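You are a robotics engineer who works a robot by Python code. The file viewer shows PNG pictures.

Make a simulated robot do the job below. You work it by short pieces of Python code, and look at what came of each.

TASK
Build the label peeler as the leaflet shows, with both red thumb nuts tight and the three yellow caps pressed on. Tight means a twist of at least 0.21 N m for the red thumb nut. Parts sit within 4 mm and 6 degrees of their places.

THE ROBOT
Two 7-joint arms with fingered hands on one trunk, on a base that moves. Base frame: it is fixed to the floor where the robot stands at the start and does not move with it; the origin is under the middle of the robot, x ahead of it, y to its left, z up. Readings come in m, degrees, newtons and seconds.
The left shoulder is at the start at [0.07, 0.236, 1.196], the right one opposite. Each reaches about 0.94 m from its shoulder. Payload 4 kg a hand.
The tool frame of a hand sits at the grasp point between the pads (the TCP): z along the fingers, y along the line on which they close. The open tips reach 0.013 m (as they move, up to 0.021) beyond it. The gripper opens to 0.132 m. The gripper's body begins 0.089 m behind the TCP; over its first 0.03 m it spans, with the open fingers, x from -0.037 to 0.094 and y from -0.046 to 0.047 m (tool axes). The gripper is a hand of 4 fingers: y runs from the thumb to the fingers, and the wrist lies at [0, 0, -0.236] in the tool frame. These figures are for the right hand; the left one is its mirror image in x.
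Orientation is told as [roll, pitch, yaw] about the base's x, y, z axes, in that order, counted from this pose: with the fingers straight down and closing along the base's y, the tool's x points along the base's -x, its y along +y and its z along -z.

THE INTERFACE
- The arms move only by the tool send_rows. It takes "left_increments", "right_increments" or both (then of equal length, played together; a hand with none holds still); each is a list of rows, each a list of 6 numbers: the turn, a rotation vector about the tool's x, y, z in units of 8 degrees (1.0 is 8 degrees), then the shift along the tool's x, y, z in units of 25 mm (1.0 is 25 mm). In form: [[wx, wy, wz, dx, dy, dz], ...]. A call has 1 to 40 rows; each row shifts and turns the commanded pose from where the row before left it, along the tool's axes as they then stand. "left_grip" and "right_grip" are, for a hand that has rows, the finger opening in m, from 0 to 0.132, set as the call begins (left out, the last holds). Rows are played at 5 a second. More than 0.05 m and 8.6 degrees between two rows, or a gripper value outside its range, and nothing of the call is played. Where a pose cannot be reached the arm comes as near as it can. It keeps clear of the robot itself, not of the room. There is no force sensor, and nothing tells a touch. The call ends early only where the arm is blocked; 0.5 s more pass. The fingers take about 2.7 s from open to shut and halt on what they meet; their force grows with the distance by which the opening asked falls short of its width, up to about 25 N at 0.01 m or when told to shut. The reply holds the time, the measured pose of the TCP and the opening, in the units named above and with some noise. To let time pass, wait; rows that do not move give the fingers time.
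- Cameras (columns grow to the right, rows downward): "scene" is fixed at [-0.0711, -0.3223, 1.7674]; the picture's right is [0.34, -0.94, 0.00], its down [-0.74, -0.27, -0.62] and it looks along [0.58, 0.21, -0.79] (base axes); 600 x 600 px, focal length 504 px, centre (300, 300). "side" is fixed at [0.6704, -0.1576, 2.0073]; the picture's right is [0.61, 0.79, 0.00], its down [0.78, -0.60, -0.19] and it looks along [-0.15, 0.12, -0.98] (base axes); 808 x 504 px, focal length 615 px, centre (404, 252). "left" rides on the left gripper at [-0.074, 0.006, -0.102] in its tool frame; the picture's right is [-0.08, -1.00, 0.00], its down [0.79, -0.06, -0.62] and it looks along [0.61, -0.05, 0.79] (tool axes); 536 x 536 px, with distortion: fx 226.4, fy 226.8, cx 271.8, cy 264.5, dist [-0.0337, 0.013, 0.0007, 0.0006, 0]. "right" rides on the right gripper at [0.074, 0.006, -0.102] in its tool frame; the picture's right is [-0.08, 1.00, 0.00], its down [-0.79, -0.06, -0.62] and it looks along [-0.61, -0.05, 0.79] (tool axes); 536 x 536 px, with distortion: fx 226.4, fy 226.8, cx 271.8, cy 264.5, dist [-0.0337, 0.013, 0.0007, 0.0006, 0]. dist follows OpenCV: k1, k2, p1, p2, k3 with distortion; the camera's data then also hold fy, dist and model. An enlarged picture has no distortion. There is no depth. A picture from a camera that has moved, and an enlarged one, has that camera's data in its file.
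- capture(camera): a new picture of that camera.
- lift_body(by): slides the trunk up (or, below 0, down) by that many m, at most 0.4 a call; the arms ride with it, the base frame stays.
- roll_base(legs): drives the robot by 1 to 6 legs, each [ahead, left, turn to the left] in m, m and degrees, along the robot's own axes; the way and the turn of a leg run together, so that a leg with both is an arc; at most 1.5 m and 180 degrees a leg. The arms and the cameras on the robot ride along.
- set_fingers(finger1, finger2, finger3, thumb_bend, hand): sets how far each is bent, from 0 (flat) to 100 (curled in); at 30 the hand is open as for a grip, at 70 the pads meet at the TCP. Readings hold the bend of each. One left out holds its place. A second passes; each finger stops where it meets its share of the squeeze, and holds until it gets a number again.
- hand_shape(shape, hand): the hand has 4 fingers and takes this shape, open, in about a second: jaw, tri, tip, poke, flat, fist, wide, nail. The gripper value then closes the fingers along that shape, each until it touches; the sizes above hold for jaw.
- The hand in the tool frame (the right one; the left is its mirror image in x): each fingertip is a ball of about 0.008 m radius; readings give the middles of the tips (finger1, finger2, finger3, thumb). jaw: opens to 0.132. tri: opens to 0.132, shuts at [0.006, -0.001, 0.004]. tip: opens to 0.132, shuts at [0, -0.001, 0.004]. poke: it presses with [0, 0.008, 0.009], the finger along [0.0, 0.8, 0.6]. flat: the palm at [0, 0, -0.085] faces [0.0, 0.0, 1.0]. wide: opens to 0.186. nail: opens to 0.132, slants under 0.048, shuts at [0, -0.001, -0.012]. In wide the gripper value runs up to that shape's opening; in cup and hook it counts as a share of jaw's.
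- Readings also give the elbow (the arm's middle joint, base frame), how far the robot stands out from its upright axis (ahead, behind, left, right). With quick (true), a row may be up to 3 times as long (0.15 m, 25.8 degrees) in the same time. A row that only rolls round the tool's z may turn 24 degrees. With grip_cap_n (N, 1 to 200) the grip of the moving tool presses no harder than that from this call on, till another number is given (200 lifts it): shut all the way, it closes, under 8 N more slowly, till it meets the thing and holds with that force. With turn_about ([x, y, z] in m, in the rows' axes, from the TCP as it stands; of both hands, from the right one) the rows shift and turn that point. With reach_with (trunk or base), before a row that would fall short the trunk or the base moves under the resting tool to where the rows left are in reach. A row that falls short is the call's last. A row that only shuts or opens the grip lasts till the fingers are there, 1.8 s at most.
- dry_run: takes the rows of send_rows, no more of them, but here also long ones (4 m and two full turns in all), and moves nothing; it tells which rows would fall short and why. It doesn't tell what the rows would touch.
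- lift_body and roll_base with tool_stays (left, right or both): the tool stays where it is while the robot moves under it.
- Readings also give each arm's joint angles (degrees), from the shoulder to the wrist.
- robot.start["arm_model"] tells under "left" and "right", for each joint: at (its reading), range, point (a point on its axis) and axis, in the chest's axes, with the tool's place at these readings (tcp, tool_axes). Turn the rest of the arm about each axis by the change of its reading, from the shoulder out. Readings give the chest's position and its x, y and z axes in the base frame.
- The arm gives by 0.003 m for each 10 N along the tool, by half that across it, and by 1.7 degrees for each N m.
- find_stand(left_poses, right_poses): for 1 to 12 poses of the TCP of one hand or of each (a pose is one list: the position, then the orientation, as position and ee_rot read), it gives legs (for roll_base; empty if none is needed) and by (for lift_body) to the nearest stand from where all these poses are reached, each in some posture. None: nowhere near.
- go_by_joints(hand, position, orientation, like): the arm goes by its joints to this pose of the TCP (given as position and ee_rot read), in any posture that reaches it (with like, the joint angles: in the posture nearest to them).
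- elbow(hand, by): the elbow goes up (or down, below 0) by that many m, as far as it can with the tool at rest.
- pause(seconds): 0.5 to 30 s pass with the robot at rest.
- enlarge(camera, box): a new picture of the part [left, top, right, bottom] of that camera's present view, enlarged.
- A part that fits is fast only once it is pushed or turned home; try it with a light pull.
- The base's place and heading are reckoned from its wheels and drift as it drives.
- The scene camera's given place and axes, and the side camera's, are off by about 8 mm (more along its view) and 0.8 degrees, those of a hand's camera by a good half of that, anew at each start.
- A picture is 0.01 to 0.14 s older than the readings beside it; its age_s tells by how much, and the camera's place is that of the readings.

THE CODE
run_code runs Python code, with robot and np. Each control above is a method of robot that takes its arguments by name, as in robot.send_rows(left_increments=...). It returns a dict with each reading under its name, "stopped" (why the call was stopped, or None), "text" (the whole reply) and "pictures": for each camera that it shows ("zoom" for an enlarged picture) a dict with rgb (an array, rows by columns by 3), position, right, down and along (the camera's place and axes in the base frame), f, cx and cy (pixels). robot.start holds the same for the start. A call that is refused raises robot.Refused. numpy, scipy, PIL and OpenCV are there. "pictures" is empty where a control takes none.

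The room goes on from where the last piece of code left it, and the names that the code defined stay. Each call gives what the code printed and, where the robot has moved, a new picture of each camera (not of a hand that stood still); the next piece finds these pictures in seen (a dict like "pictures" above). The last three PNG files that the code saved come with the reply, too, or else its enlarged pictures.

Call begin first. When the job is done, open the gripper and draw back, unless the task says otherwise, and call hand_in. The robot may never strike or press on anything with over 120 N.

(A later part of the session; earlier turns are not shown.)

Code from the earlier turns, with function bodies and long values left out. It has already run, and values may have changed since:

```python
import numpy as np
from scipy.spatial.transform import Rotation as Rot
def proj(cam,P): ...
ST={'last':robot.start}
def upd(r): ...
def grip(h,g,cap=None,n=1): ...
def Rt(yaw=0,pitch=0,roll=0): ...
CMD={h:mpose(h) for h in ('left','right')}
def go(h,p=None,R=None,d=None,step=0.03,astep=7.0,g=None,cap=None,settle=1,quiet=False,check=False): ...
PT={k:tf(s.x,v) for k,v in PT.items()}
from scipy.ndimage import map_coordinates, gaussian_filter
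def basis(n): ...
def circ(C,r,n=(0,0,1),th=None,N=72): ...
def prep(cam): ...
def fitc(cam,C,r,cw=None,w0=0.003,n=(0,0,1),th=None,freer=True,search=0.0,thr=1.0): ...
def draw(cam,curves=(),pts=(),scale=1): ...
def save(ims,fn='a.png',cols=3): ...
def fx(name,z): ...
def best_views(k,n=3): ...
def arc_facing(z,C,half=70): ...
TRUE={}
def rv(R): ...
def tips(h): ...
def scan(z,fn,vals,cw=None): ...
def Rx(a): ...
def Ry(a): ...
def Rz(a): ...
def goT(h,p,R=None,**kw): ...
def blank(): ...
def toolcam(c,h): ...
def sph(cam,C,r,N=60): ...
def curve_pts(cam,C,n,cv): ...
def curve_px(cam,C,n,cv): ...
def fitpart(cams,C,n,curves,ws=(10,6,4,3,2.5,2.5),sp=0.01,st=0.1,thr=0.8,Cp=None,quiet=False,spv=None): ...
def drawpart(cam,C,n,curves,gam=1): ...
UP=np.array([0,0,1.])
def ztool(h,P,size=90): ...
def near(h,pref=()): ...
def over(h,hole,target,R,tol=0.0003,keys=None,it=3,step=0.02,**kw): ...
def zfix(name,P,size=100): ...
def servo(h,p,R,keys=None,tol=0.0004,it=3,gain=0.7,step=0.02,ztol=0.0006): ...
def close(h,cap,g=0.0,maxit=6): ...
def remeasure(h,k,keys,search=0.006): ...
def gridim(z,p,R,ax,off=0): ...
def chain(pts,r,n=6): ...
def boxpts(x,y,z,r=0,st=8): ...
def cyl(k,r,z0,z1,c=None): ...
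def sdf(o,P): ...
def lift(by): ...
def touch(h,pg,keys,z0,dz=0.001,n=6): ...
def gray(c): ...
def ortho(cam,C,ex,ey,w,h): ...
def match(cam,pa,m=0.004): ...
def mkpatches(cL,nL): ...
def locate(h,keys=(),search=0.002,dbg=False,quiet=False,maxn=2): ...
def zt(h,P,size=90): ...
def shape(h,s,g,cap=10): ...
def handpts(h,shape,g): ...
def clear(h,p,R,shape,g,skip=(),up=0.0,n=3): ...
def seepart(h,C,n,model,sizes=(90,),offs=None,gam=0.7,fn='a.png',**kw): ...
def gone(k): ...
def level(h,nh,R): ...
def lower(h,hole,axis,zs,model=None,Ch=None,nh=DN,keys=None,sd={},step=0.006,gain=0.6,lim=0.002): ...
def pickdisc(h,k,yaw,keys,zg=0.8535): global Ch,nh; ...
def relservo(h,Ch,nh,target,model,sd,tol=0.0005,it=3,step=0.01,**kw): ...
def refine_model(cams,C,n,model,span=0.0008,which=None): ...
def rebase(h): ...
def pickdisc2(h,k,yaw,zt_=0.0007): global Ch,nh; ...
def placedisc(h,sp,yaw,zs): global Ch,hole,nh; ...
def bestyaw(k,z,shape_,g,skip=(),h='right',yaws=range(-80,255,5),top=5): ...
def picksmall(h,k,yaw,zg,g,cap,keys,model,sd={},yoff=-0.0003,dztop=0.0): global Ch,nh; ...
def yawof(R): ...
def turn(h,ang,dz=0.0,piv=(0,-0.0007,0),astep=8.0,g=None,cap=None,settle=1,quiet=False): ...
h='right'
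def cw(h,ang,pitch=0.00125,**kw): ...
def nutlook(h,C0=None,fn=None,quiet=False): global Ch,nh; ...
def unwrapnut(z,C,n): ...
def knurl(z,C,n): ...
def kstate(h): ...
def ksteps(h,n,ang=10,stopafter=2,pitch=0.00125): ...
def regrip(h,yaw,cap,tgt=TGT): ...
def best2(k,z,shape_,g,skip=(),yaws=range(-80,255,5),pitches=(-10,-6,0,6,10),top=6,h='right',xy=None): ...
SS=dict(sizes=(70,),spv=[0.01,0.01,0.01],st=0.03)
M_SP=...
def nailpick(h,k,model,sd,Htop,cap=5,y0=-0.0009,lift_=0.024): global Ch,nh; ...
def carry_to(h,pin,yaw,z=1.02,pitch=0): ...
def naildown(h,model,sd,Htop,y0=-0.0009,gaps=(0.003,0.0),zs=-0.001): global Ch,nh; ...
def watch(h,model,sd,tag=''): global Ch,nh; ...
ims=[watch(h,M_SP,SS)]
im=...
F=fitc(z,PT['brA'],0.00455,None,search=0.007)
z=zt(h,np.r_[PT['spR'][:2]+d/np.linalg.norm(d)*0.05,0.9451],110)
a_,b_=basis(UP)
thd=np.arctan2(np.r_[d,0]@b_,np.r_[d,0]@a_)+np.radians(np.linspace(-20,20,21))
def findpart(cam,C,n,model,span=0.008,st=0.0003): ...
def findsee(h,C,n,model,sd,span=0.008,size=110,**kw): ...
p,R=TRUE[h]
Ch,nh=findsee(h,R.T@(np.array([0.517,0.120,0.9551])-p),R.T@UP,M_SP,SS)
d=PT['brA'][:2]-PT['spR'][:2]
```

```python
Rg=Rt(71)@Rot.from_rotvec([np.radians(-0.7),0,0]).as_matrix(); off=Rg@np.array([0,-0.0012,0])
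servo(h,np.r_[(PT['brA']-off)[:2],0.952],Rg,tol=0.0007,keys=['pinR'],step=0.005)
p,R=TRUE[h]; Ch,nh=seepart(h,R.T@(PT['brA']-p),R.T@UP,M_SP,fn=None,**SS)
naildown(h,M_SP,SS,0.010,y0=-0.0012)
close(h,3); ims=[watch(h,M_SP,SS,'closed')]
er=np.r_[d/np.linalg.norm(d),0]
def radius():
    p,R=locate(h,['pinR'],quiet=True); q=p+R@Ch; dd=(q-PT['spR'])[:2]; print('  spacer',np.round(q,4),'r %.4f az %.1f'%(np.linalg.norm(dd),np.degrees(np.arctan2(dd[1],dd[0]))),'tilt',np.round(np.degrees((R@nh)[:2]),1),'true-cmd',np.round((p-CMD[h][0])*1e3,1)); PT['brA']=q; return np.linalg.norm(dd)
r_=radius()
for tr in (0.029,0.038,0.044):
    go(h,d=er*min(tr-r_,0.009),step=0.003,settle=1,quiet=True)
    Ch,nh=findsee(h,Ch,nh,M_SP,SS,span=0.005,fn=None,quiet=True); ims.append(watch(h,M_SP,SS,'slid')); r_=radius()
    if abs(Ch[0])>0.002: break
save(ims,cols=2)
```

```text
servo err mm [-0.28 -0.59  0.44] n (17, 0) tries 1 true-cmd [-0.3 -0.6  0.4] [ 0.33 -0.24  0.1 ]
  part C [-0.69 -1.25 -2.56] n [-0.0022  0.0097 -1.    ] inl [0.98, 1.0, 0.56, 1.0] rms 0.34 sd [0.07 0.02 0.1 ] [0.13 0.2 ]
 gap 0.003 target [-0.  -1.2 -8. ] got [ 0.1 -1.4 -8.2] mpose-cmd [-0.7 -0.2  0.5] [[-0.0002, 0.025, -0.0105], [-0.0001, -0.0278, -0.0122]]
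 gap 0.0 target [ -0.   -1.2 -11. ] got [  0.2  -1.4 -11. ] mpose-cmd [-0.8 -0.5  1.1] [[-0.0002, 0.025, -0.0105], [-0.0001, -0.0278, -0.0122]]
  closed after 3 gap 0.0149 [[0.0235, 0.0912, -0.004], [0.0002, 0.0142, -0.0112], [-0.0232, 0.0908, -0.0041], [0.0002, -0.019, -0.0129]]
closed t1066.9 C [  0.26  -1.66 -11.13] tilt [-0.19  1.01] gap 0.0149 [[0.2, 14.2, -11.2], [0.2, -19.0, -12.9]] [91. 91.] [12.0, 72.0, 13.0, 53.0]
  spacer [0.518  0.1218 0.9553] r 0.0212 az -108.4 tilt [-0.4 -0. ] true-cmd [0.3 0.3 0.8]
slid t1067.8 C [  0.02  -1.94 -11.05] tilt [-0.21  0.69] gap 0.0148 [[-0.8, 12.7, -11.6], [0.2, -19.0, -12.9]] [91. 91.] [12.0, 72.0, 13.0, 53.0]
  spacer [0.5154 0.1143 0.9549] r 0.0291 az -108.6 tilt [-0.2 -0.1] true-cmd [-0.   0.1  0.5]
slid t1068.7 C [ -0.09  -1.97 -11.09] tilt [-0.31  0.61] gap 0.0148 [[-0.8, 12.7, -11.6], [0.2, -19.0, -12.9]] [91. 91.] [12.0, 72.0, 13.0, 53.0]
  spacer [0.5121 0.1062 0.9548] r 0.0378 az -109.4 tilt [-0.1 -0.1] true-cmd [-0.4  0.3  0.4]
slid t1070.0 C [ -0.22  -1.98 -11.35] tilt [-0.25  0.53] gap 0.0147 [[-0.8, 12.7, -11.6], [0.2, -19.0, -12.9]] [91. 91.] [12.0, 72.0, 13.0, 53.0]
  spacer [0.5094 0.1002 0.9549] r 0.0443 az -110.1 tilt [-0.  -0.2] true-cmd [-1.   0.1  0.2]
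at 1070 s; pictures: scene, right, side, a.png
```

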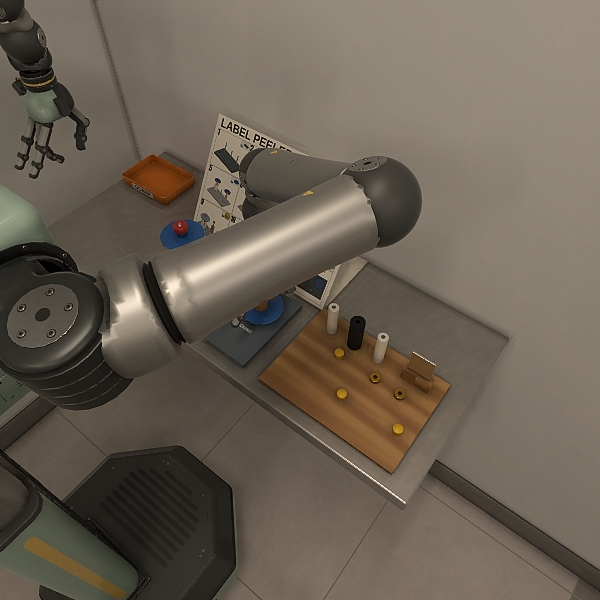

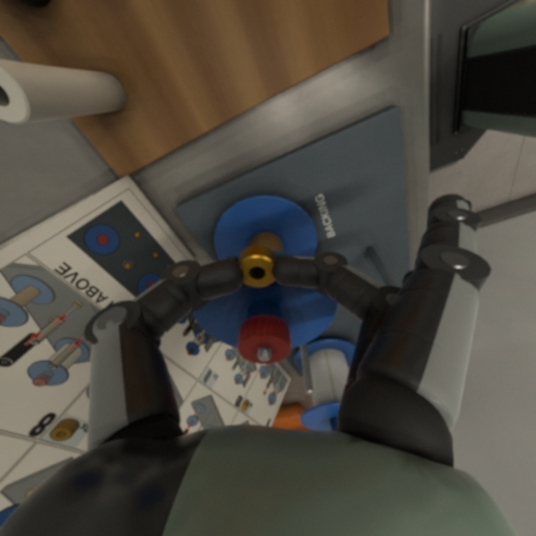

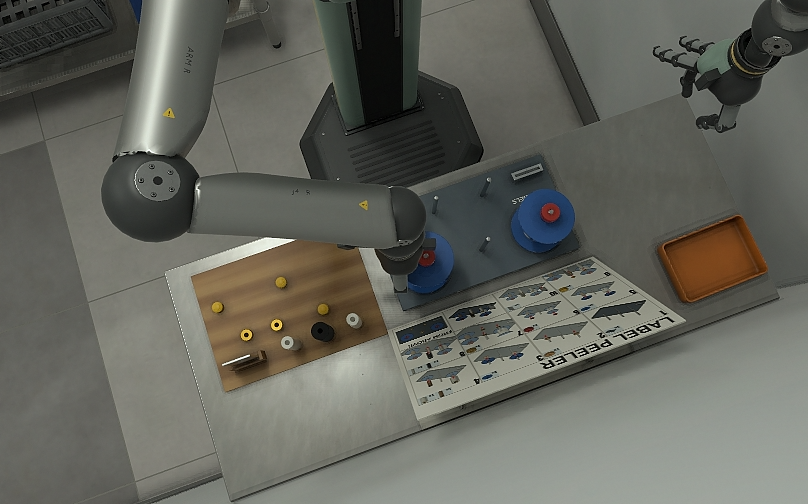

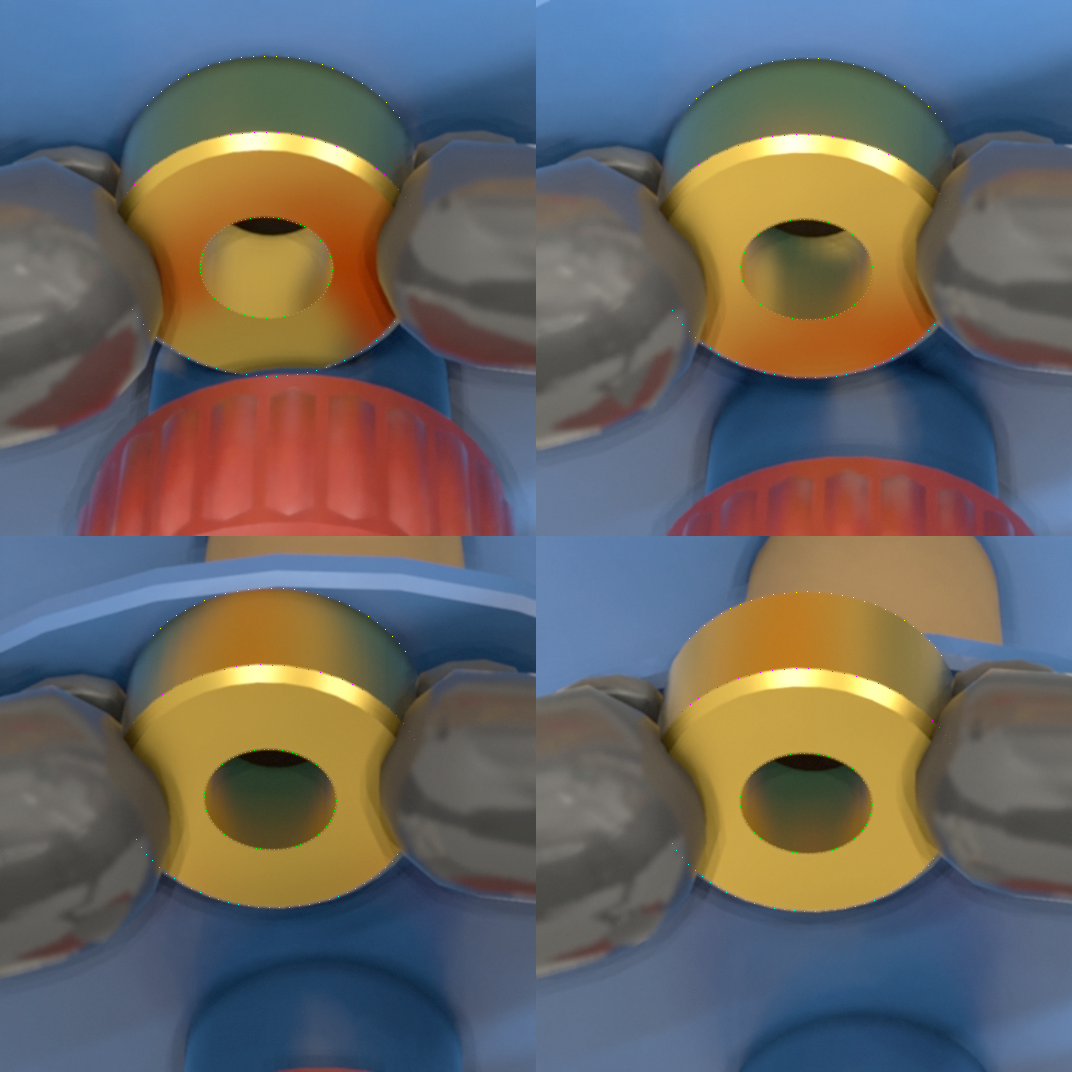

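```python
grip(h,0.034,cap=3); grip(h,0.034,n=3)
watch(h,M_SP,SS,'open'); radius()
go(h,d=[0,0,0.012],step=0.004,settle=0,quiet=True); go(h,d=[0,0,0.07],step=0.02,settle=1,quiet=True)
shape(h,'tip',0.034,cap=10); print(tips(h))
az=np.degrees(np.arctan2(*(PT['brA']-PT['spR'])[[1,0]])); yw=az+48+90; print(az,yw)
def Rroll(yaw,roll,pitch=0): return Rt(yaw,pitch)@Rot.from_rotvec([np.radians(roll),0,0]).as_matrix()
Rg=Rroll(yw,-7); print('thumb dz vs finger',(Rg@np.array([0,-0.0185,0.0035]))[2]-(Rg@np.array([0,0.017,0.005]))[2])
# finger ball 9.9 mm over the surface when shut on the part
def tipgoal(top,Rg,fz=0.0099,H=0.010):
    f=Rg@np.array([0,0.0165,0.005]); mid=Rg@np.array([0,-0.0012,0.0043])
    return np.r_[top[:2]-mid[:2],top[2]-H+fz-f[2]]
pg=tipgoal(PT['brA'],Rg); print(pg,clear(h,pg,Rg,'tip',0.034,skip=('uRf',),up=0.04,n=4))
go(h,pg+[0,0,0.05],Rg,check=True,settle=2); locate(h,['whA','pinR','blk']); rebase(h)
servo(h,pg+[0,0,0.012],Rg,keys=['whA','pinR','blk'],tol=0.0007,step=0.012)
p,R=TRUE[h]; Ch,nh=findsee(h,R.T@(PT['brA']-p),R.T@UP,M_SP,SS,span=0.004); print(p+R@Ch,R@nh)
```

```text
open t1072.4 C [ -0.21  -1.91 -10.8 ] tilt [-0.32  0.6 ] gap 0.0331 [[-0.8, 24.7, -11.9], [0.4, -27.4, -13.5]] [104. 102.] [1.0, 64.0, 1.0, 46.0]
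  spacer [0.5094 0.1001 0.9547] r 0.0444 az -110.2 tilt [-0.1 -0.1] true-cmd [-1.  -0.   0.5]
[[ 0.0231  0.0997 -0.0101]
 [-0.0004  0.0253  0.0046]
 [-0.023   0.1019 -0.0123]
 [ 0.0006 -0.0277  0.0028]]
-110.1520424660956 27.847957533904406
thumb dz vs finger -0.002837542463420752
[0.5091 0.1007 0.9575] [('redA', 7.6), ('uR', 12.5), ('coreR', 13.1), ('spR', 18.4)]
right t1081.2 cmd [0.5091 0.1007 1.0075] err mm [-0.4 -1.   0.2] deg [-0.1 -0.3 -0.2] gap 0.0346 q [103, 36, -111, 112, -68, 9, 47]
  loc 20 ['whA'] true [0.5088 0.0998 1.0084] true-cmd [-0.32 -0.9   0.84] [ 0.   -0.12 -0.08] sd [0.09 0.15 0.14] res 1.3
  servo err mm [-0.37  0.53 -0.43] n (13, 2) tries 1 true-cmd [-0.4  0.5 -0.4] [ 0.02 -0.14  0.01]
  part C [-0.12 -3.09 14.08] n [ 0.001   0.1207 -0.9927] inl [1.0, 0.93, 1.0, 1.0] rms 0.17 sd [0.06 0.02 0.11] [0.14 0.21]
[0.5095 0.1001 0.9547] [-0.0028 -0.0019  1.    ]
at 1083 s; pictures: scene, right, side, a.png
```

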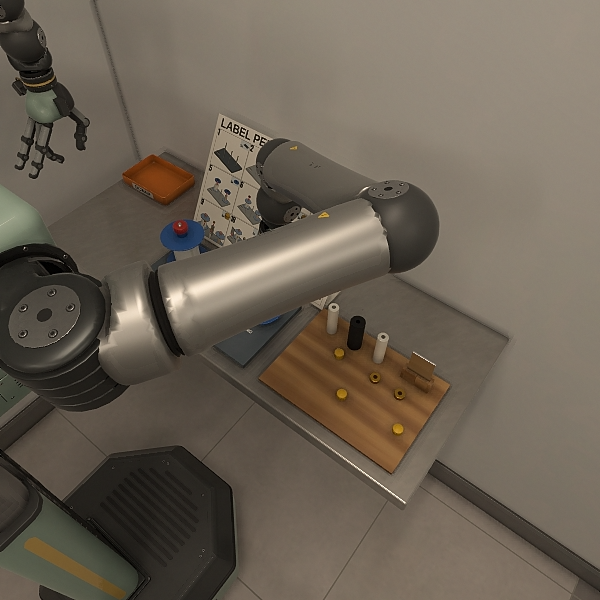

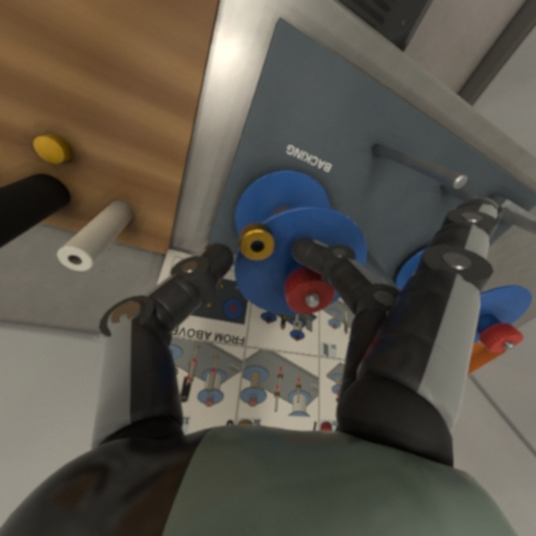

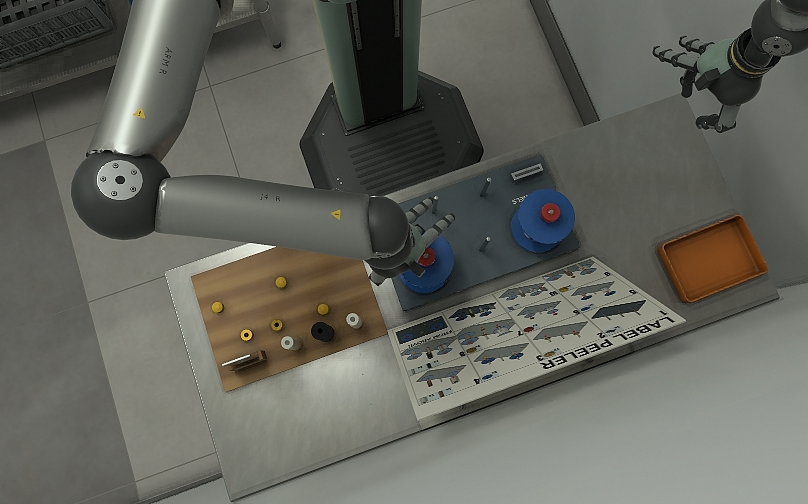

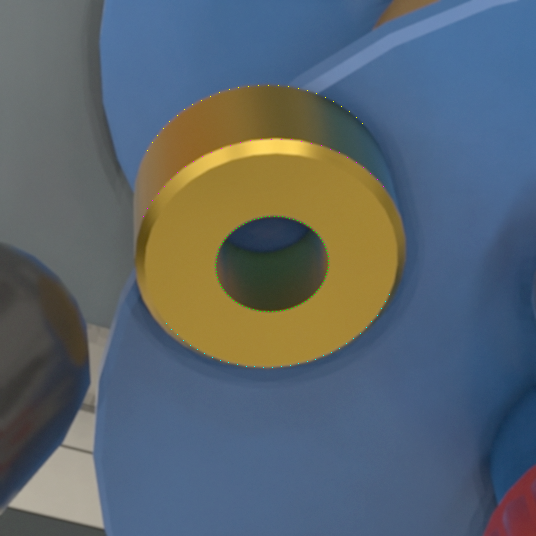

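```python
PT['brA']=p+R@Ch
pg=tipgoal(PT['brA'],Rg)+Rg@np.array([0,0.0006,0])*[1,1,0]
servo(h,pg+[0,0,0.003],Rg,keys=['whA','pinR','blk'],tol=0.0005,step=0.005)
for i in range(4):
    e=TRUE[h][0]-pg; go(h,d=[-e[0]*.5,-e[1]*.5,-0.001],settle=1,quiet=True); p,R=locate(h,['whA','pinR','blk'],quiet=True,maxn=3)
    print('over goal mm',np.round((p-pg)*1e3,1),'true-cmd',np.round((p-CMD[h][0])*1e3,1),tips(h)[[1,3]].tolist())
    if p[2]<pg[2]-0.0003: break
Ch=R.T@(PT['brA']-p); nh=R.T@UP
ims=[watch(h,M_SP,SS,'open')]
close(h,4); ims.append(watch(h,M_SP,SS,'closed'))
go(h,d=[0,0,0.003],settle=2,quiet=True); ims.append(watch(h,M_SP,SS,'lifted')); radius()
save(ims)
```

```text
servo err mm [ 0.38 -0.03  0.23] n (13, 2) tries 1 true-cmd [ 0.   0.5 -0.2] [-0.03 -0.14 -0.02]
over goal mm [0.8 0.1 2.6] true-cmd [0.6 0.6 0.2] [[-0.0004, 0.0253, 0.0046], [0.0006, -0.0277, 0.0028]]
over goal mm [0.4 0.5 1.5] true-cmd [0.6 1.1 0.1] [[-0.0004, 0.0253, 0.0046], [0.0006, -0.0277, 0.0028]]
over goal mm [-0.2  0.  -0.3] true-cmd [ 0.2  0.9 -0.7] [[-0.0004, 0.0253, 0.0046], [0.0006, -0.0277, 0.0028]]
over goal mm [ 0.7 -0.3 -0.7] true-cmd [ 1.   0.6 -0.1] [[-0.0004, 0.0253, 0.0046], [0.0006, -0.0277, 0.0028]]
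open t1086.2 C [ 0.54 -0.82  2.11] tilt [0.07 6.92] gap 0.0346 [[-0.4, 25.3, 4.6], [0.6, -27.7, 2.8]] [100. 102.] [2.0, 60.0, 1.0, 59.0]
  closed after 4 gap 0.0093 [[0.0229, 0.0894, -0.0008], [0.0003, 0.0108, 0.0053], [-0.0231, 0.0932, -0.0047], [0.0, -0.0156, 0.0037]]
closed t1091.3 C [ 1.91 -0.65  2.82] tilt [2.97 3.84] gap 0.0093 [[0.3, 10.8, 5.3], [0.0, -15.6, 3.7]] [89. 93.] [14.0, 68.0, 10.0, 67.0]
lifted t1092.6 C [ 2.11 -0.63  3.87] tilt [3.42 3.83] gap 0.0079 [[-0.3, 11.6, 6.5], [0.0, -15.6, 3.7]] [89. 93.] [14.0, 68.0, 10.0, 67.0]
  spacer [0.5077 0.1002 0.9548] r 0.0450 az -112.2 tilt [-1.6 -4.4] true-cmd [ 0.9  0.9 -1.3]
at 1093 s; pictures: scene, right, side, a.png
```

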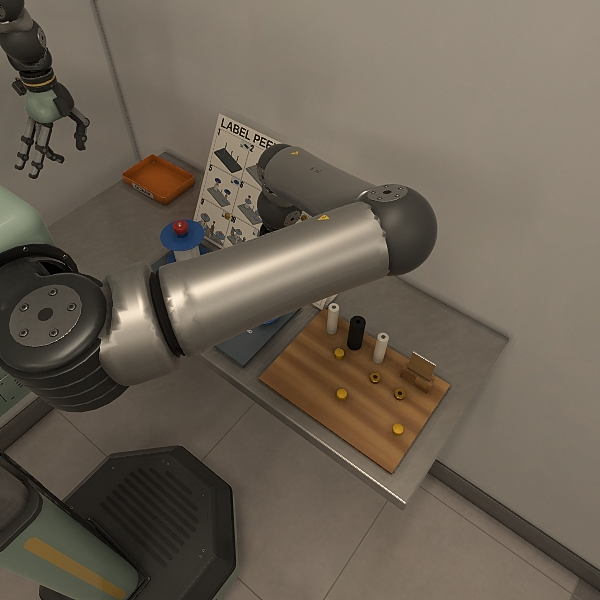

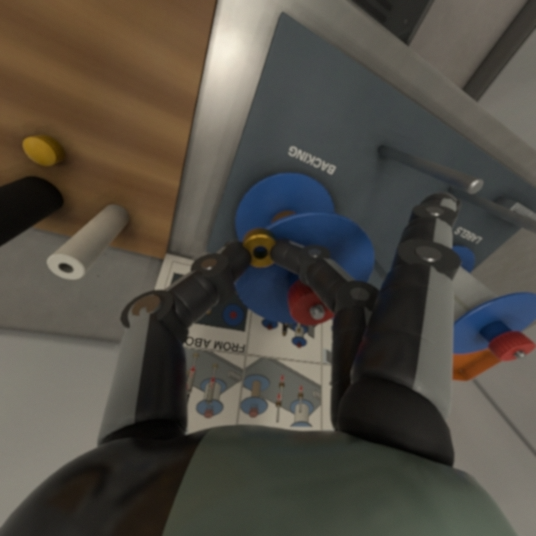

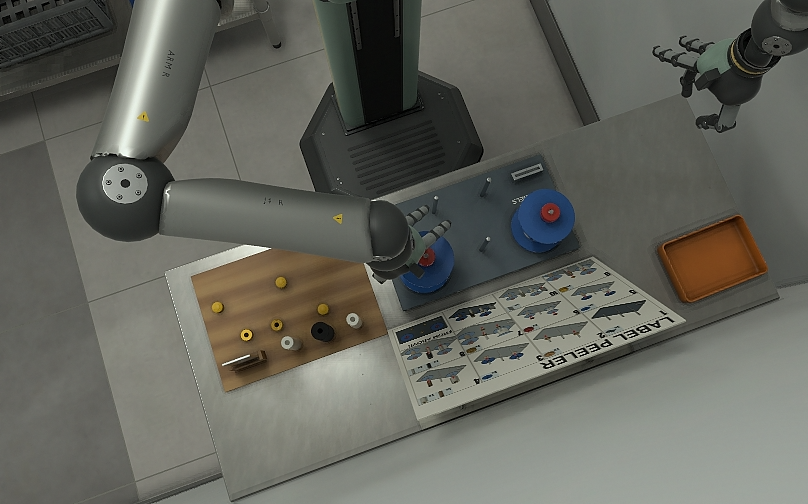

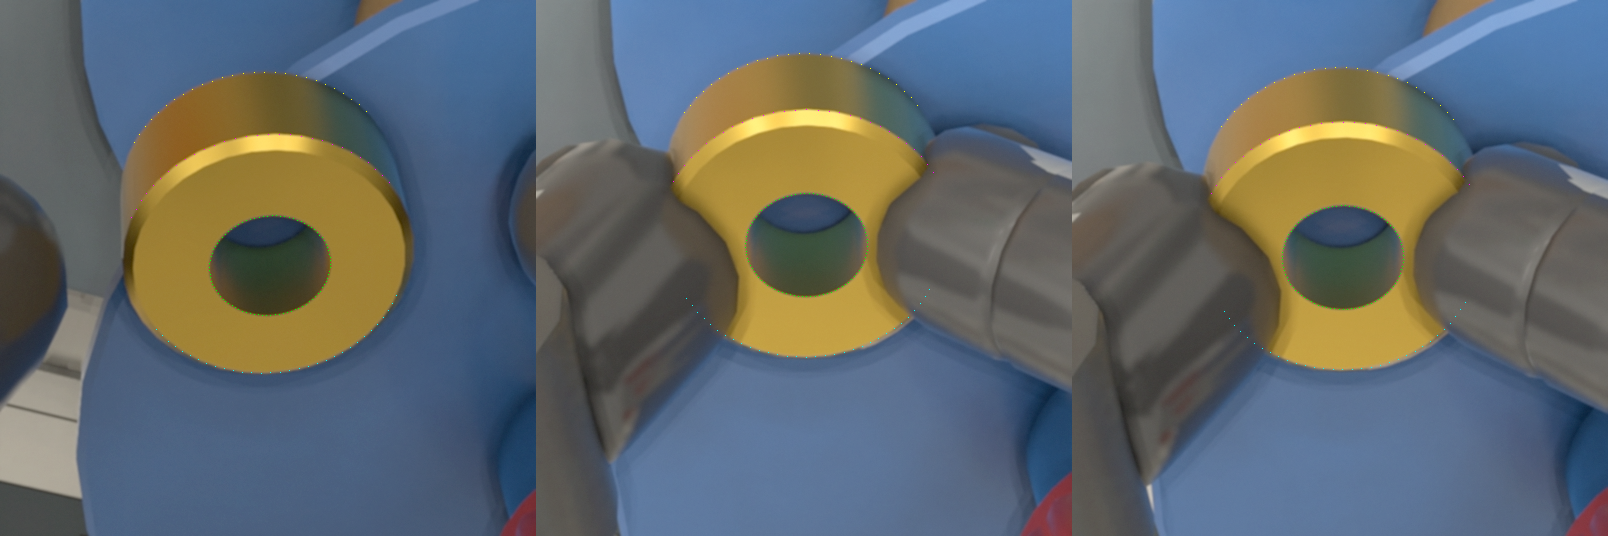

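```python
er=(PT['brA']-PT['spR'])*[1,1,0]; er/=np.linalg.norm(er)
go(h,d=-er*0.004,step=0.002,settle=1,quiet=True); ims=[watch(h,M_SP,SS,'in')]; r_=radius()
if r_<0.0435:
    grip(h,0.034,cap=3); grip(h,0.034,n=3)
    Ch,nh=findsee(h,Ch,TRUE[h][1].T@UP,M_SP,SS,span=0.005,fn=None); ims.append(ST['ims'][0]); radius()
save(ims)
```

```text
in t1093.3 C [-2.51 -2.08 12.55] tilt [3.72 2.01] gap 0.0081 [[-0.1, 10.0, 5.5], [0.2, -14.8, 4.0]] [89. 93.] [14.0, 69.0, 10.0, 67.0]
  spacer [0.5127 0.1055 0.9491] r 0.0383 az -108.3 tilt [-1.2 -6.1] true-cmd [0.  0.6 1.7]
  part C [ 1.98 -0.17  5.04] n [ 0.0007  0.1206 -0.9927] inl [1.0, 0.97, 1.0, 1.0] rms 0.19 sd [0.06 0.02 0.09] [0.13 0.19]
  spacer [0.5085 0.1043 0.9547] r 0.0408 az -113.3 tilt [-0.1 -0.2] true-cmd [ 0.4  0.7 -0.3]
at 1095 s; pictures: scene, right, side, a.png
```

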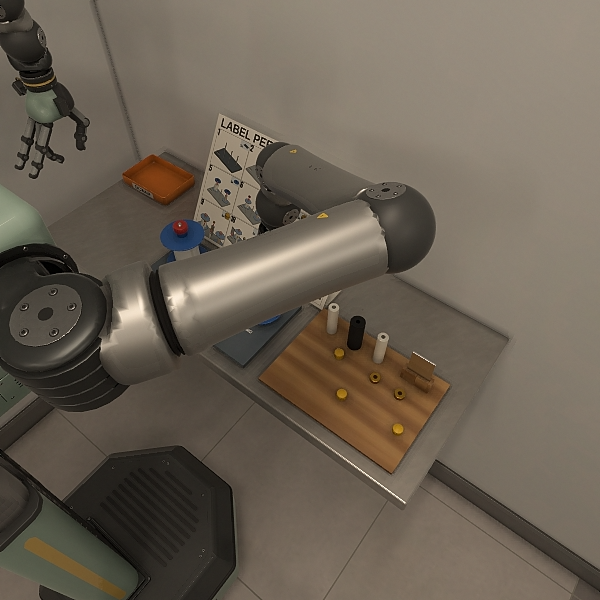

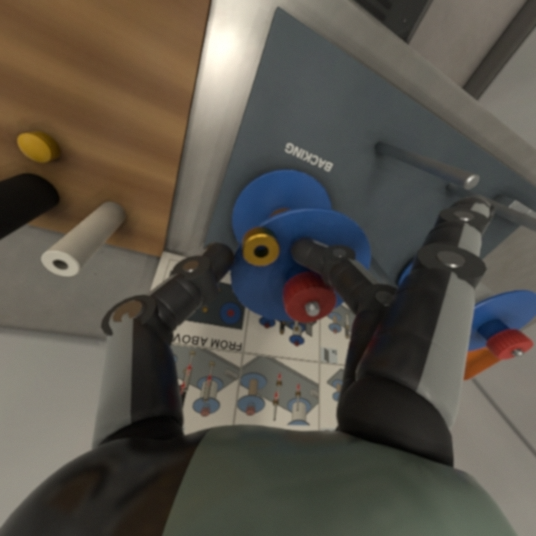

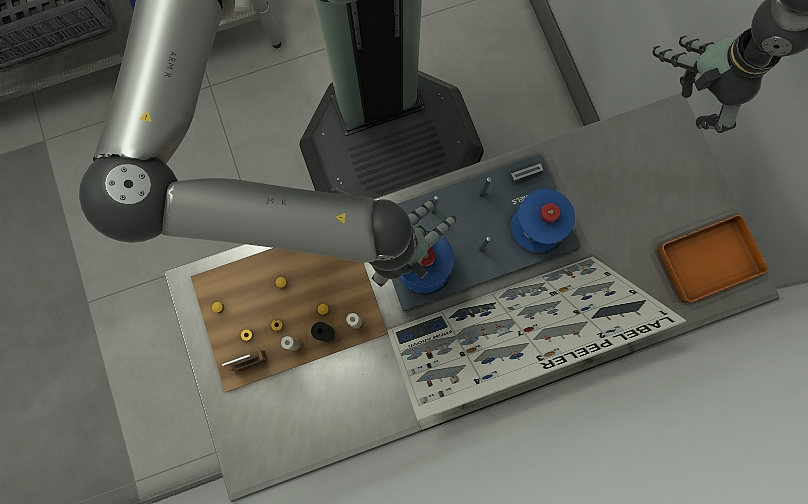

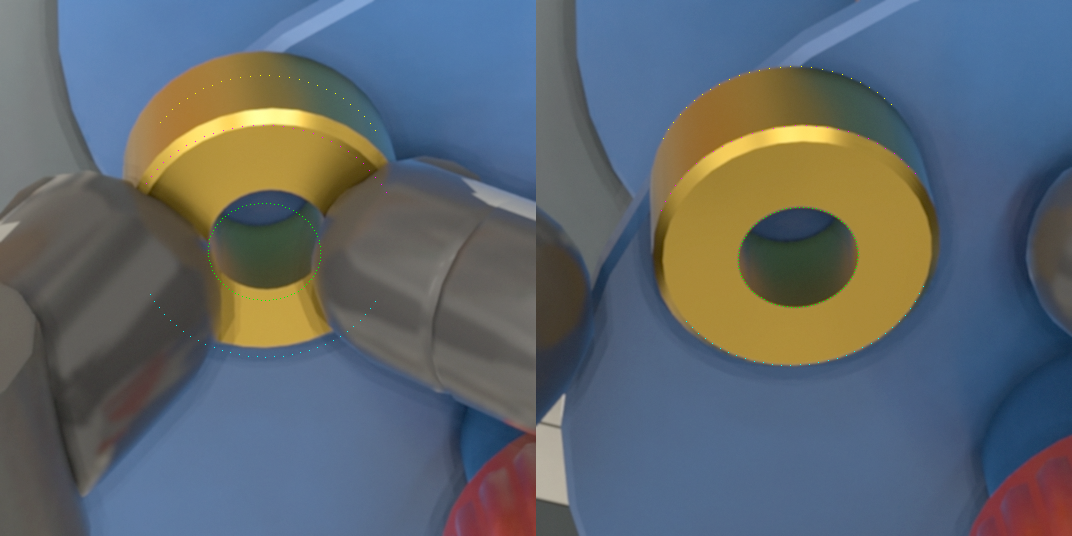

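```python
go(h,d=[0,0,0.012],step=0.004,settle=0,quiet=True); 
yw=67; Rg=Rroll(yw,-0.7); off=Rg@np.array([0,-0.0015,0])
go(h,d=[0,0,0.06],step=0.02,settle=0,quiet=True); go(h,np.r_[(PT['brA']-off)[:2],1.02],Rg,settle=1,quiet=True)
shape(h,'nail',0.033,cap=10)
locate(h,['whA','pinR','blk']); rebase(h)
servo(h,np.r_[(PT['brA']-off)[:2],0.956],Rg,tol=0.0008,keys=['pinR','whA'],step=0.015)
p,R=TRUE[h]; Ch,nh=findsee(h,R.T@(PT['brA']-p),R.T@UP,M_SP,SS,span=0.003,fn=None)
naildown(h,M_SP,SS,0.010,y0=-0.0015,zs=-0.0014)
close(h,5); ims=[watch(h,M_SP,SS,'closed')]
er=(PT['brA']-PT['spR'])*[1,1,0]; er/=np.linalg.norm(er)
go(h,d=-er*0.007,step=0.003,settle=0,quiet=True)
go(h,d=[0,0,0.004],settle=2,quiet=True); ims.append(watch(h,M_SP,SS,'lifted')); radius()
ok=lambda: 0.012<ST['last'][h+'_finger_gap']<0.019 and Ch[2]<-0.0095 and abs(Ch[0])<0.002
for i in range(5):
    if not ok(): break
    turn(h,25,piv=Ch*[1,1,0],quiet=True,settle=0); turn(h,-50,piv=Ch*[1,1,0],quiet=True,settle=0); turn(h,25,piv=Ch*[1,1,0],quiet=True,settle=0)
    go(h,d=[0,0,0.008],settle=0,quiet=True); go(h,d=[0,0,-0.008],settle=1,quiet=True)
    im=watch(h,M_SP,SS,'shake')
ims.append(im); save(ims)
```

```text
loc 32 ['whA'] true [0.5082 0.106  1.0198] true-cmd [ 1.05  1.05 -0.19] [ 0.15  0.15 -0.14] sd [0.09 0.12 0.15] res 1.2
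  servo err mm [-0.48  0.43  0.16] n (16, 0) tries 3 true-cmd [-0.3 -0.3 -0.7] [-0.06 -0.43  0.32]
  part C [ 0.11 -1.88  1.42] n [-0.0001  0.0064 -1.    ] inl [1.0, 1.0, 1.0, 1.0] rms 0.22 sd [0.07 0.02 0.1 ] [0.14 0.19]
 gap 0.003 target [-0.  -1.5 -8.4] got [ 0.6 -1.4 -8. ] mpose-cmd [ 1.1 -0.9 -0.8] [[0.0004, 0.0237, -0.0107], [0.0001, -0.0274, -0.0123]]
 gap 0.0 target [ -0.   -1.5 -11.4] got [  0.4  -1.8 -11.6] mpose-cmd [ 1.3 -0.4 -1.7] [[0.0004, 0.0237, -0.0107], [0.0001, -0.0274, -0.0123]]
  closed after 4 gap 0.0118 [[0.0234, 0.0911, -0.0033], [-0.0002, 0.0138, -0.01], [-0.0233, 0.086, 0.0014], [0.0002, -0.0198, -0.0122]]
closed t1113.2 C [  0.36  -2.33 -11.57] tilt [-0.01  0.09] gap 0.0118 [[-0.2, 13.8, -10.0], [0.2, -19.8, -12.2]] [91. 86.] [12.0, 72.0, 17.0, 54.0]
lifted t1114.8 C [  0.66  -2.27 -11.7 ] tilt [-0.13  0.28] gap 0.0119 [[0.4, 11.6, -10.5], [0.2, -19.8, -12.2]] [91. 86.] [12.0, 72.0, 17.0, 54.0]
  spacer [0.5108 0.1105 0.9587] r 0.0343 az -114.0 tilt [0. 0.] true-cmd [-0.2  0.1 -0.9]
at 1115 s; pictures: scene, right, side, a.png
```

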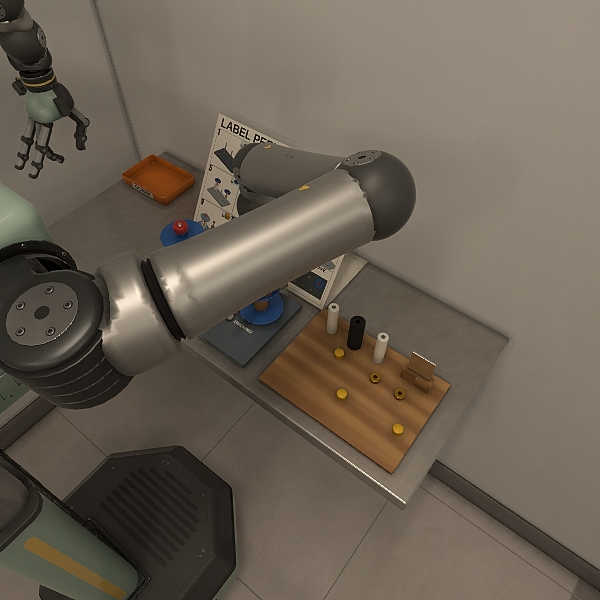

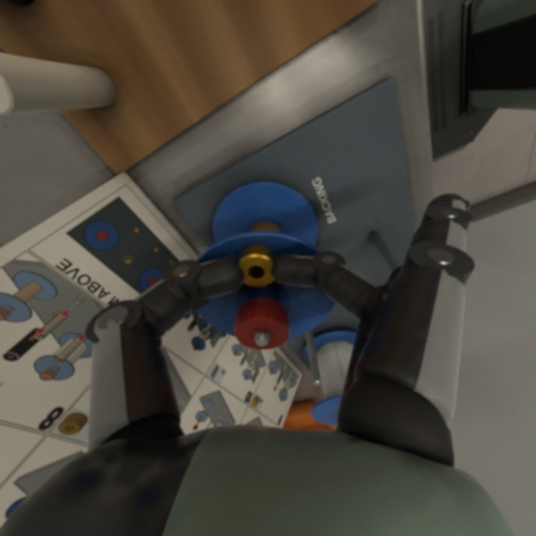

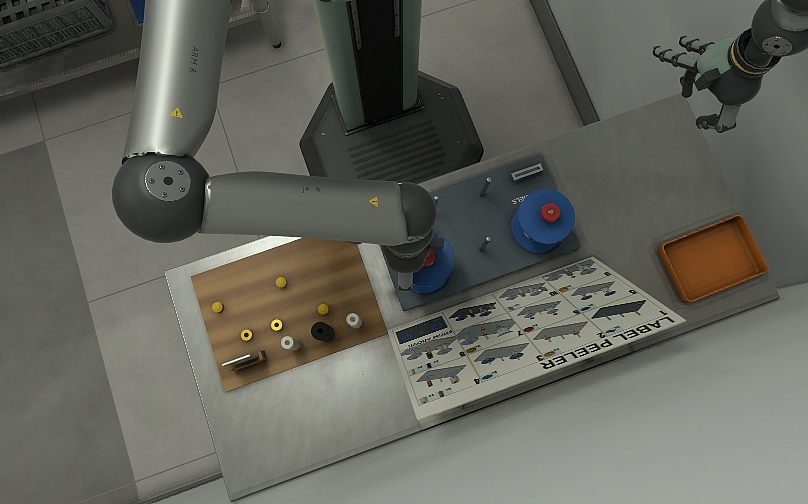

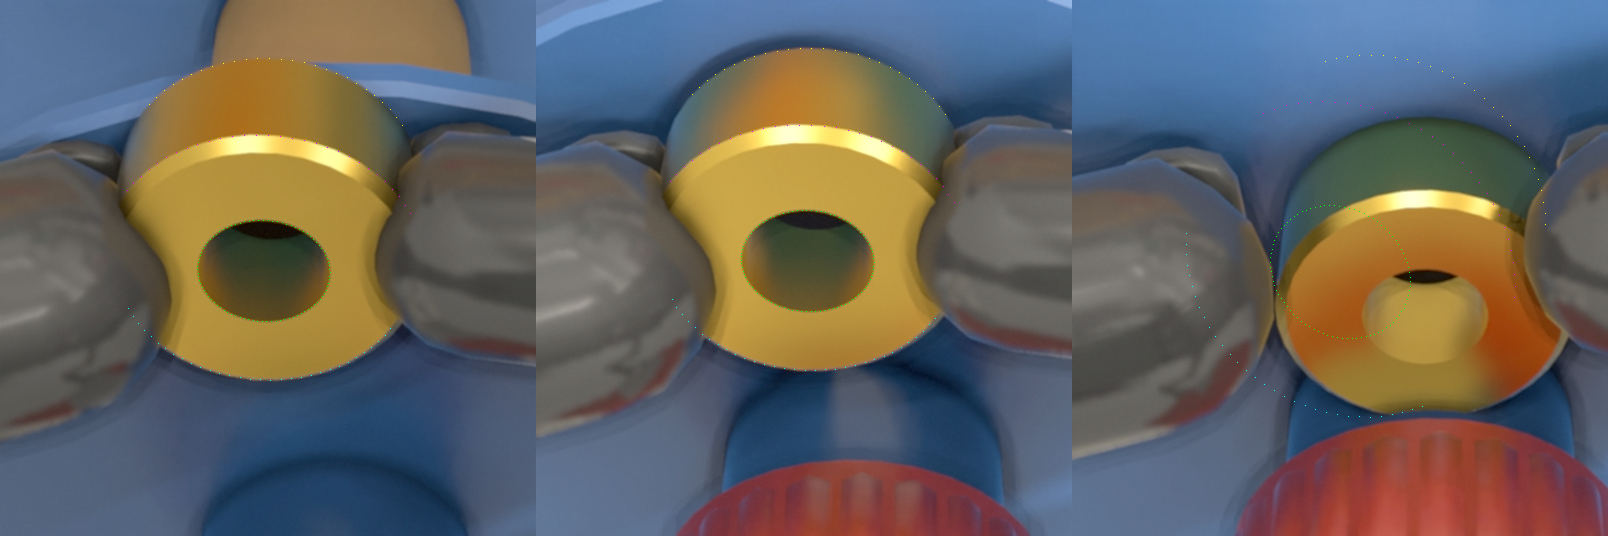

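```python
ok=lambda: 0.009<ST['last'][h+'_finger_gap']<0.019 and -0.013<Ch[2]<-0.0095 and abs(Ch[0])<0.002
ims=[]
for i in range(6):
    if not ok(): break
    turn(h,25,piv=Ch*[1,1,0],quiet=True,settle=0); turn(h,-50,piv=Ch*[1,1,0],quiet=True,settle=0); turn(h,25,piv=Ch*[1,1,0],quiet=True,settle=0)
    go(h,d=[0,0,0.008],settle=0,quiet=True); go(h,d=[0,0,-0.008],settle=1,quiet=True)
    ims.append(watch(h,M_SP,SS,'shake'))
radius(); save(ims)
```

```text
shake t1120.5 C [  0.65  -2.27 -11.68] tilt [-0.17  0.27] gap 0.0119 [[0.4, 11.6, -10.5], [0.2, -19.8, -12.2]] [91. 86.] [12.0, 72.0, 17.0, 54.0]
shake t1126.1 C [  0.63  -2.27 -11.67] tilt [-0.21  0.22] gap 0.0119 [[0.4, 11.6, -10.5], [0.2, -19.8, -12.2]] [91. 86.] [12.0, 72.0, 17.0, 54.0]
shake t1132.0 C [  0.62  -2.27 -11.67] tilt [-0.24  0.24] gap 0.0118 [[0.4, 11.6, -10.5], [0.2, -19.8, -12.2]] [91. 86.] [12.0, 72.0, 17.0, 54.0]
shake t1137.4 C [  0.62  -2.28 -11.66] tilt [-0.27  0.22] gap 0.0118 [[0.4, 11.6, -10.5], [0.2, -19.8, -12.2]] [91. 86.] [12.0, 72.0, 17.0, 54.0]
shake t1142.9 C [  0.61  -1.   -11.54] tilt [-0.27  3.97] gap 0.011 [[0.1, 12.6, -10.2], [0.5, -18.3, -12.9]] [91. 89.] [12.0, 72.0, 14.0, 54.0]
shake t1148.7 C [  0.61  -2.25 -11.32] tilt [-0.34  0.84] gap 0.0108 [[0.6, 11.5, -10.1], [0.4, -19.0, -12.3]] [91. 89.] [12.0, 72.0, 14.0, 54.0]
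  spacer [0.5087 0.1092 0.9589] r 0.0363 az -116.1 tilt [-0.1  0.6] true-cmd [-2.3 -1.3 -0.3]
at 1149 s; pictures: scene, side, a.png
```

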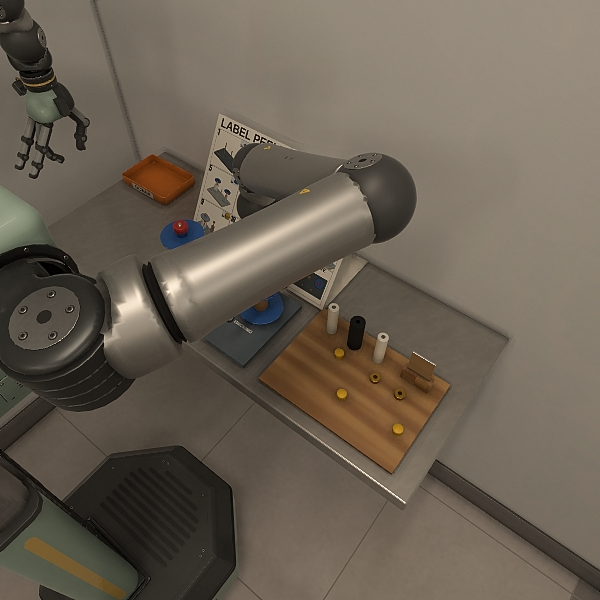

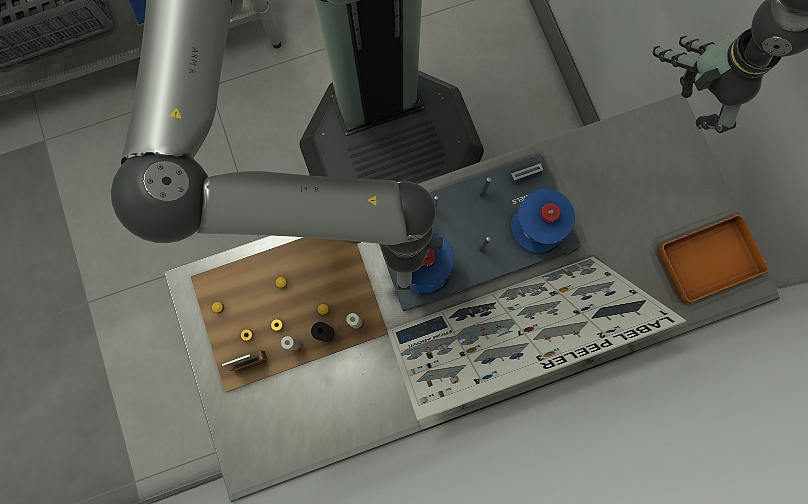

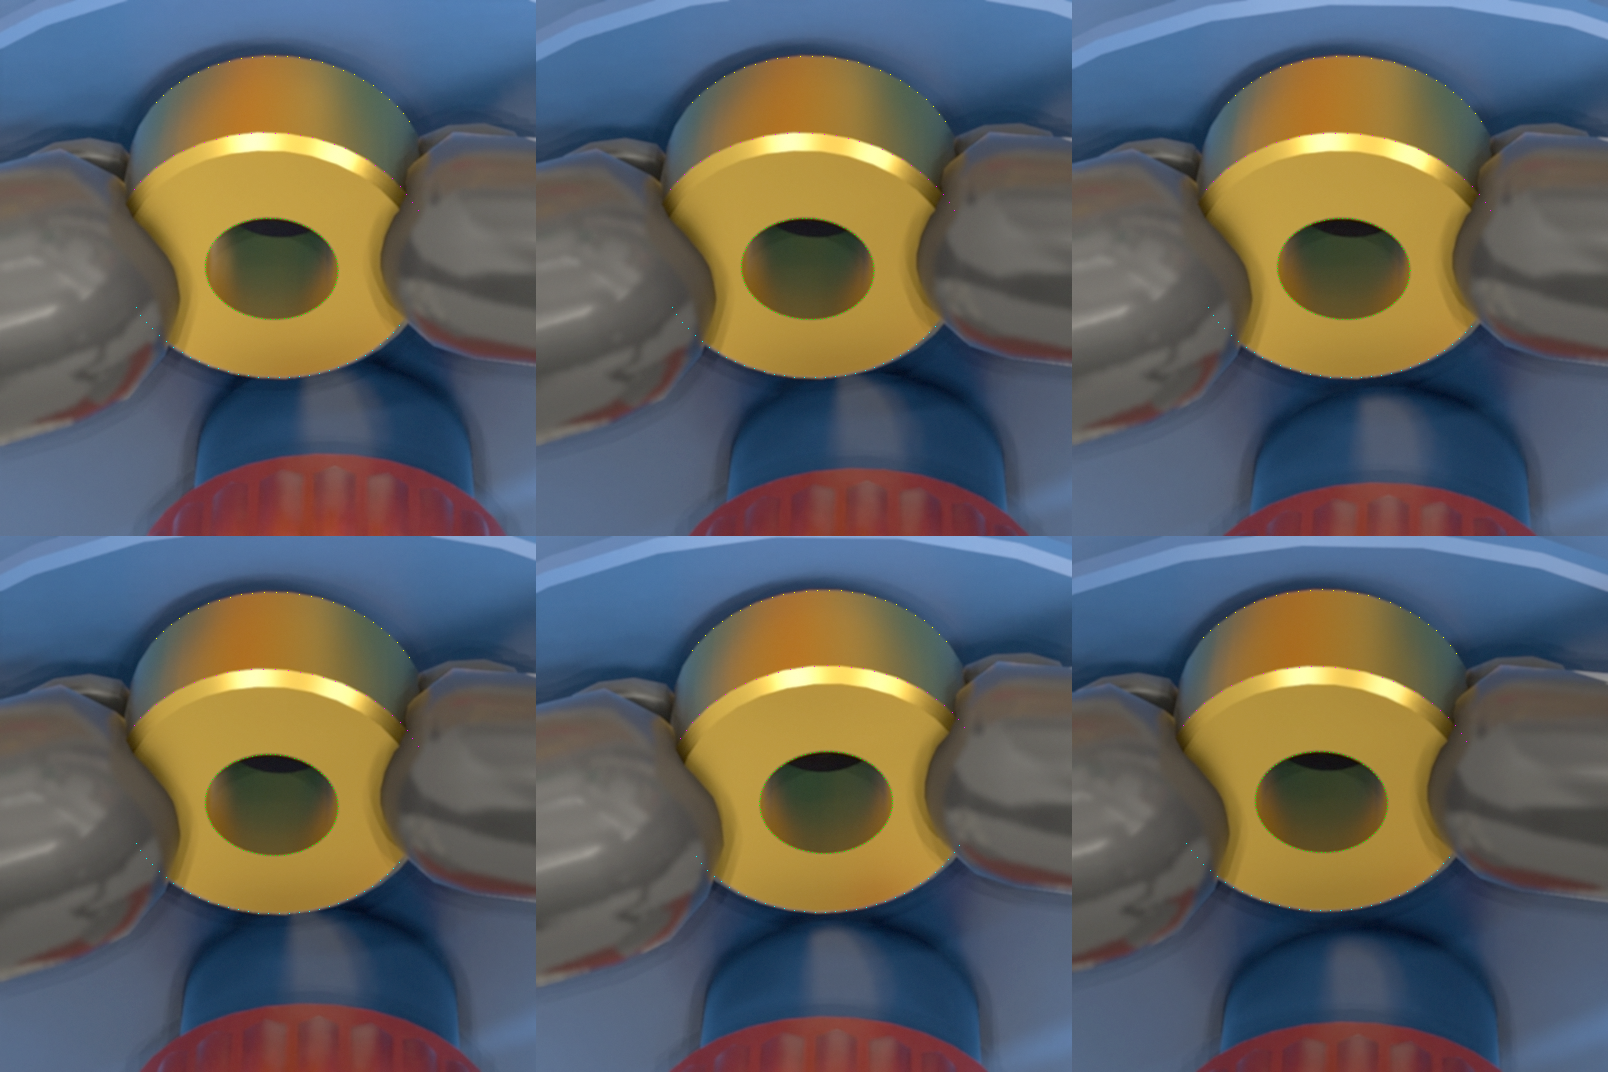

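```python
def held(h,model,sd,zlo=-0.0135,zhi=-0.008,span=0.003,tag='held'):
    global Ch,nh
    if ST['last'][h+'_finger_gap']<0.005: print('LOST: gap',ST['last'][h+'_finger_gap']); raise RuntimeError('lost')
    z=ztool(h,Ch,sd.get('sizes',(90,))[0]); C=findpart(z,Ch,nh,model,span)
    kw={k:v for k,v in sd.items() if k not in('sizes','offs')}
    C,n=fitpart([z],C,nh,model,ws=(10,6,4,3,2.5),quiet=True,**kw); ST['ims']=[drawpart(z,C,n,model,0.7)]
    print('  %s t%.1f C'%(tag,ST['last']['t']),np.round(C*1e3,2),'tilt',np.round(np.degrees(n[:2]),2),'gap',ST['last'][h+'_finger_gap'])
    if not(zlo<C[2]<zhi and abs(C[0])<0.003): save(ST['ims']); raise RuntimeError('moved in the fingers')
    Ch,nh=C,n; return ST['ims'][0]
def thread(h,pin,R0,model,sd,H,keys,zin=0.947,tol=0.0006,zover=0.9585,**kw):
    ims=[]
    for i in range(4):
        p,Rm=locate(h,keys,quiet=True); ims.append(held(h,model,sd,**kw)); hole=Ch-nh*H
        e=p+Rm@hole-np.r_[PT[pin][:2],zover]; tl=np.degrees(np.linalg.norm((Rm@nh)[:2]))
        print('  hole err mm',np.round(e*1e3,2),'tilt %.1f'%tl,ST['nob'])
        if np.linalg.norm(e[:2])<tol and e[2]<0.004 and tl<1.5: break
        Rn=level(h,nh,CMD[h][1]) if tl>0.7 else CMD[h][1]; Re=Rm@CMD[h][1].T
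        dd=-(e+Re@(Rn-CMD[h][1])@hole); g_=1 if i==0 else 0.6
        go(h,R=Rn,d=dd*[g_,g_,1],step=0.012,settle=1,quiet=True)
    else:
        if np.linalg.norm(e[:2])>0.0012: save(ims); raise RuntimeError('not centred')
    ec=(p-CMD[h][0])[2]
    go(h,d=[-e[0]*.4,-e[1]*.4,-(e[2]+zover-zin)],step=0.004,settle=1,quiet=True)
    p,Rm=locate(h,keys,quiet=True); ims.append(held(h,model,sd,**kw)); hole=Ch-nh*H
    print('  in: hole',np.round(p+Rm@hole,4),'off',np.round((p+Rm@hole-PT[pin])[:2]*1e3,2),'z lag mm %.1f'%(((p-CMD[h][0])[2]-ec)*1e3)); save(ims[-3:]); return hole
go(h,d=[0,0,-0.004],settle=1,quiet=True)
grip(h,0.032,cap=5); grip(h,0.032,n=2)
Ch,nh=findsee(h,Ch,TRUE[h][1].T@UP,M_SP,SS,span=0.003,fn=None); radius(); rebase(h)
naildown(h,M_SP,SS,0.010,y0=-0.0015,zs=-0.0014,gaps=(0.0,))
close(h,5); gone('brA')
go(h,d=[0,0,0.005],settle=1,quiet=True); held(h,M_SP,SS,zhi=-0.0108); assert ST['last'][h+'_finger_gap']<0.0158
p=CMD[h][0]; go(h,[p[0],p[1],0.992],step=0.012,settle=0,quiet=True)
Rg=Rroll(120,-0.5); hole=Ch-nh*0.010; xy=PT['pinB'][:2]-(Rg@hole)[:2]
go(h,[xy[0],xy[1],0.992],Rg,step=0.02,settle=0,quiet=True)
go(h,[xy[0],xy[1],0.968],step=0.012,settle=1,quiet=True)
hole=thread(h,'pinB',Rg,M_SP,SS,0.010,['pinL'])
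```

```text
part C [  0.53  -2.15 -10.84] n [ 0.0036  0.0099 -0.9999] inl [1.0, 1.0, 1.0, 1.0] rms 0.19 sd [0.06 0.02 0.08] [0.12 0.16]
  spacer [0.5091 0.1096 0.9548] r 0.0358 az -115.8 tilt [-0.1 -0.1] true-cmd [-1.9 -0.9  0. ]
 gap 0.0 target [  0.   -1.4 -11.4] got [ -0.1  -1.6 -11.2] mpose-cmd [ 0.2 -1.   0.1] [[-0.0004, 0.0239, -0.0119], [-0.0001, -0.0263, -0.0126]]
  closed after 3 gap 0.0157 [[0.0235, 0.0926, -0.003], [0.0003, 0.0136, -0.0104], [-0.0231, 0.0829, 0.0006], [-0.0003, -0.0198, -0.0131]]
  held t1156.5 C [  0.12  -1.75 -11.56] tilt [ 0.02 -1.47] gap 0.0156
  held t1161.3 C [  0.03  -1.81 -11.38] tilt [ 0.2  -1.59] gap 0.0156
  hole err mm [ 0.08  0.55 10.9 ] tilt 1.9 (15, 0)
  held t1162.1 C [  0.04  -1.81 -11.39] tilt [ 0.17 -1.57] gap 0.0156
  hole err mm [-0.13  0.35  0.22] tilt 0.4 (13, 0)
  held t1163.1 C [-0.21 -2.41 -6.73] tilt [-5.13 -1.17] gap 0.0144
Traceback (most recent call last):
  File "code121", line 36, in <module>
    hole=thread(h,'pinB',Rg,M_SP,SS,0.010,['pinL'])
  File "code121", line 24, in thread
    p,Rm=locate(h,keys,quiet=True); ims.append(held(h,model,sd,**kw)); hole=Ch-nh*H
                                               ~~~~^^^^^^^^^^^^^^^^^
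  File "code121", line 8, in held
    if not(zlo<C[2]<zhi and abs(C[0])<0.003): save(ST['ims']); raise RuntimeError('moved in the fingers')
                                                               ^^^^^^^^^^^^^^^^^^^^^^^^^^^^^^^^^^^^^^^^^^
RuntimeError: moved in the fingers
at 1163 s; pictures: scene, right, side, a.png
```

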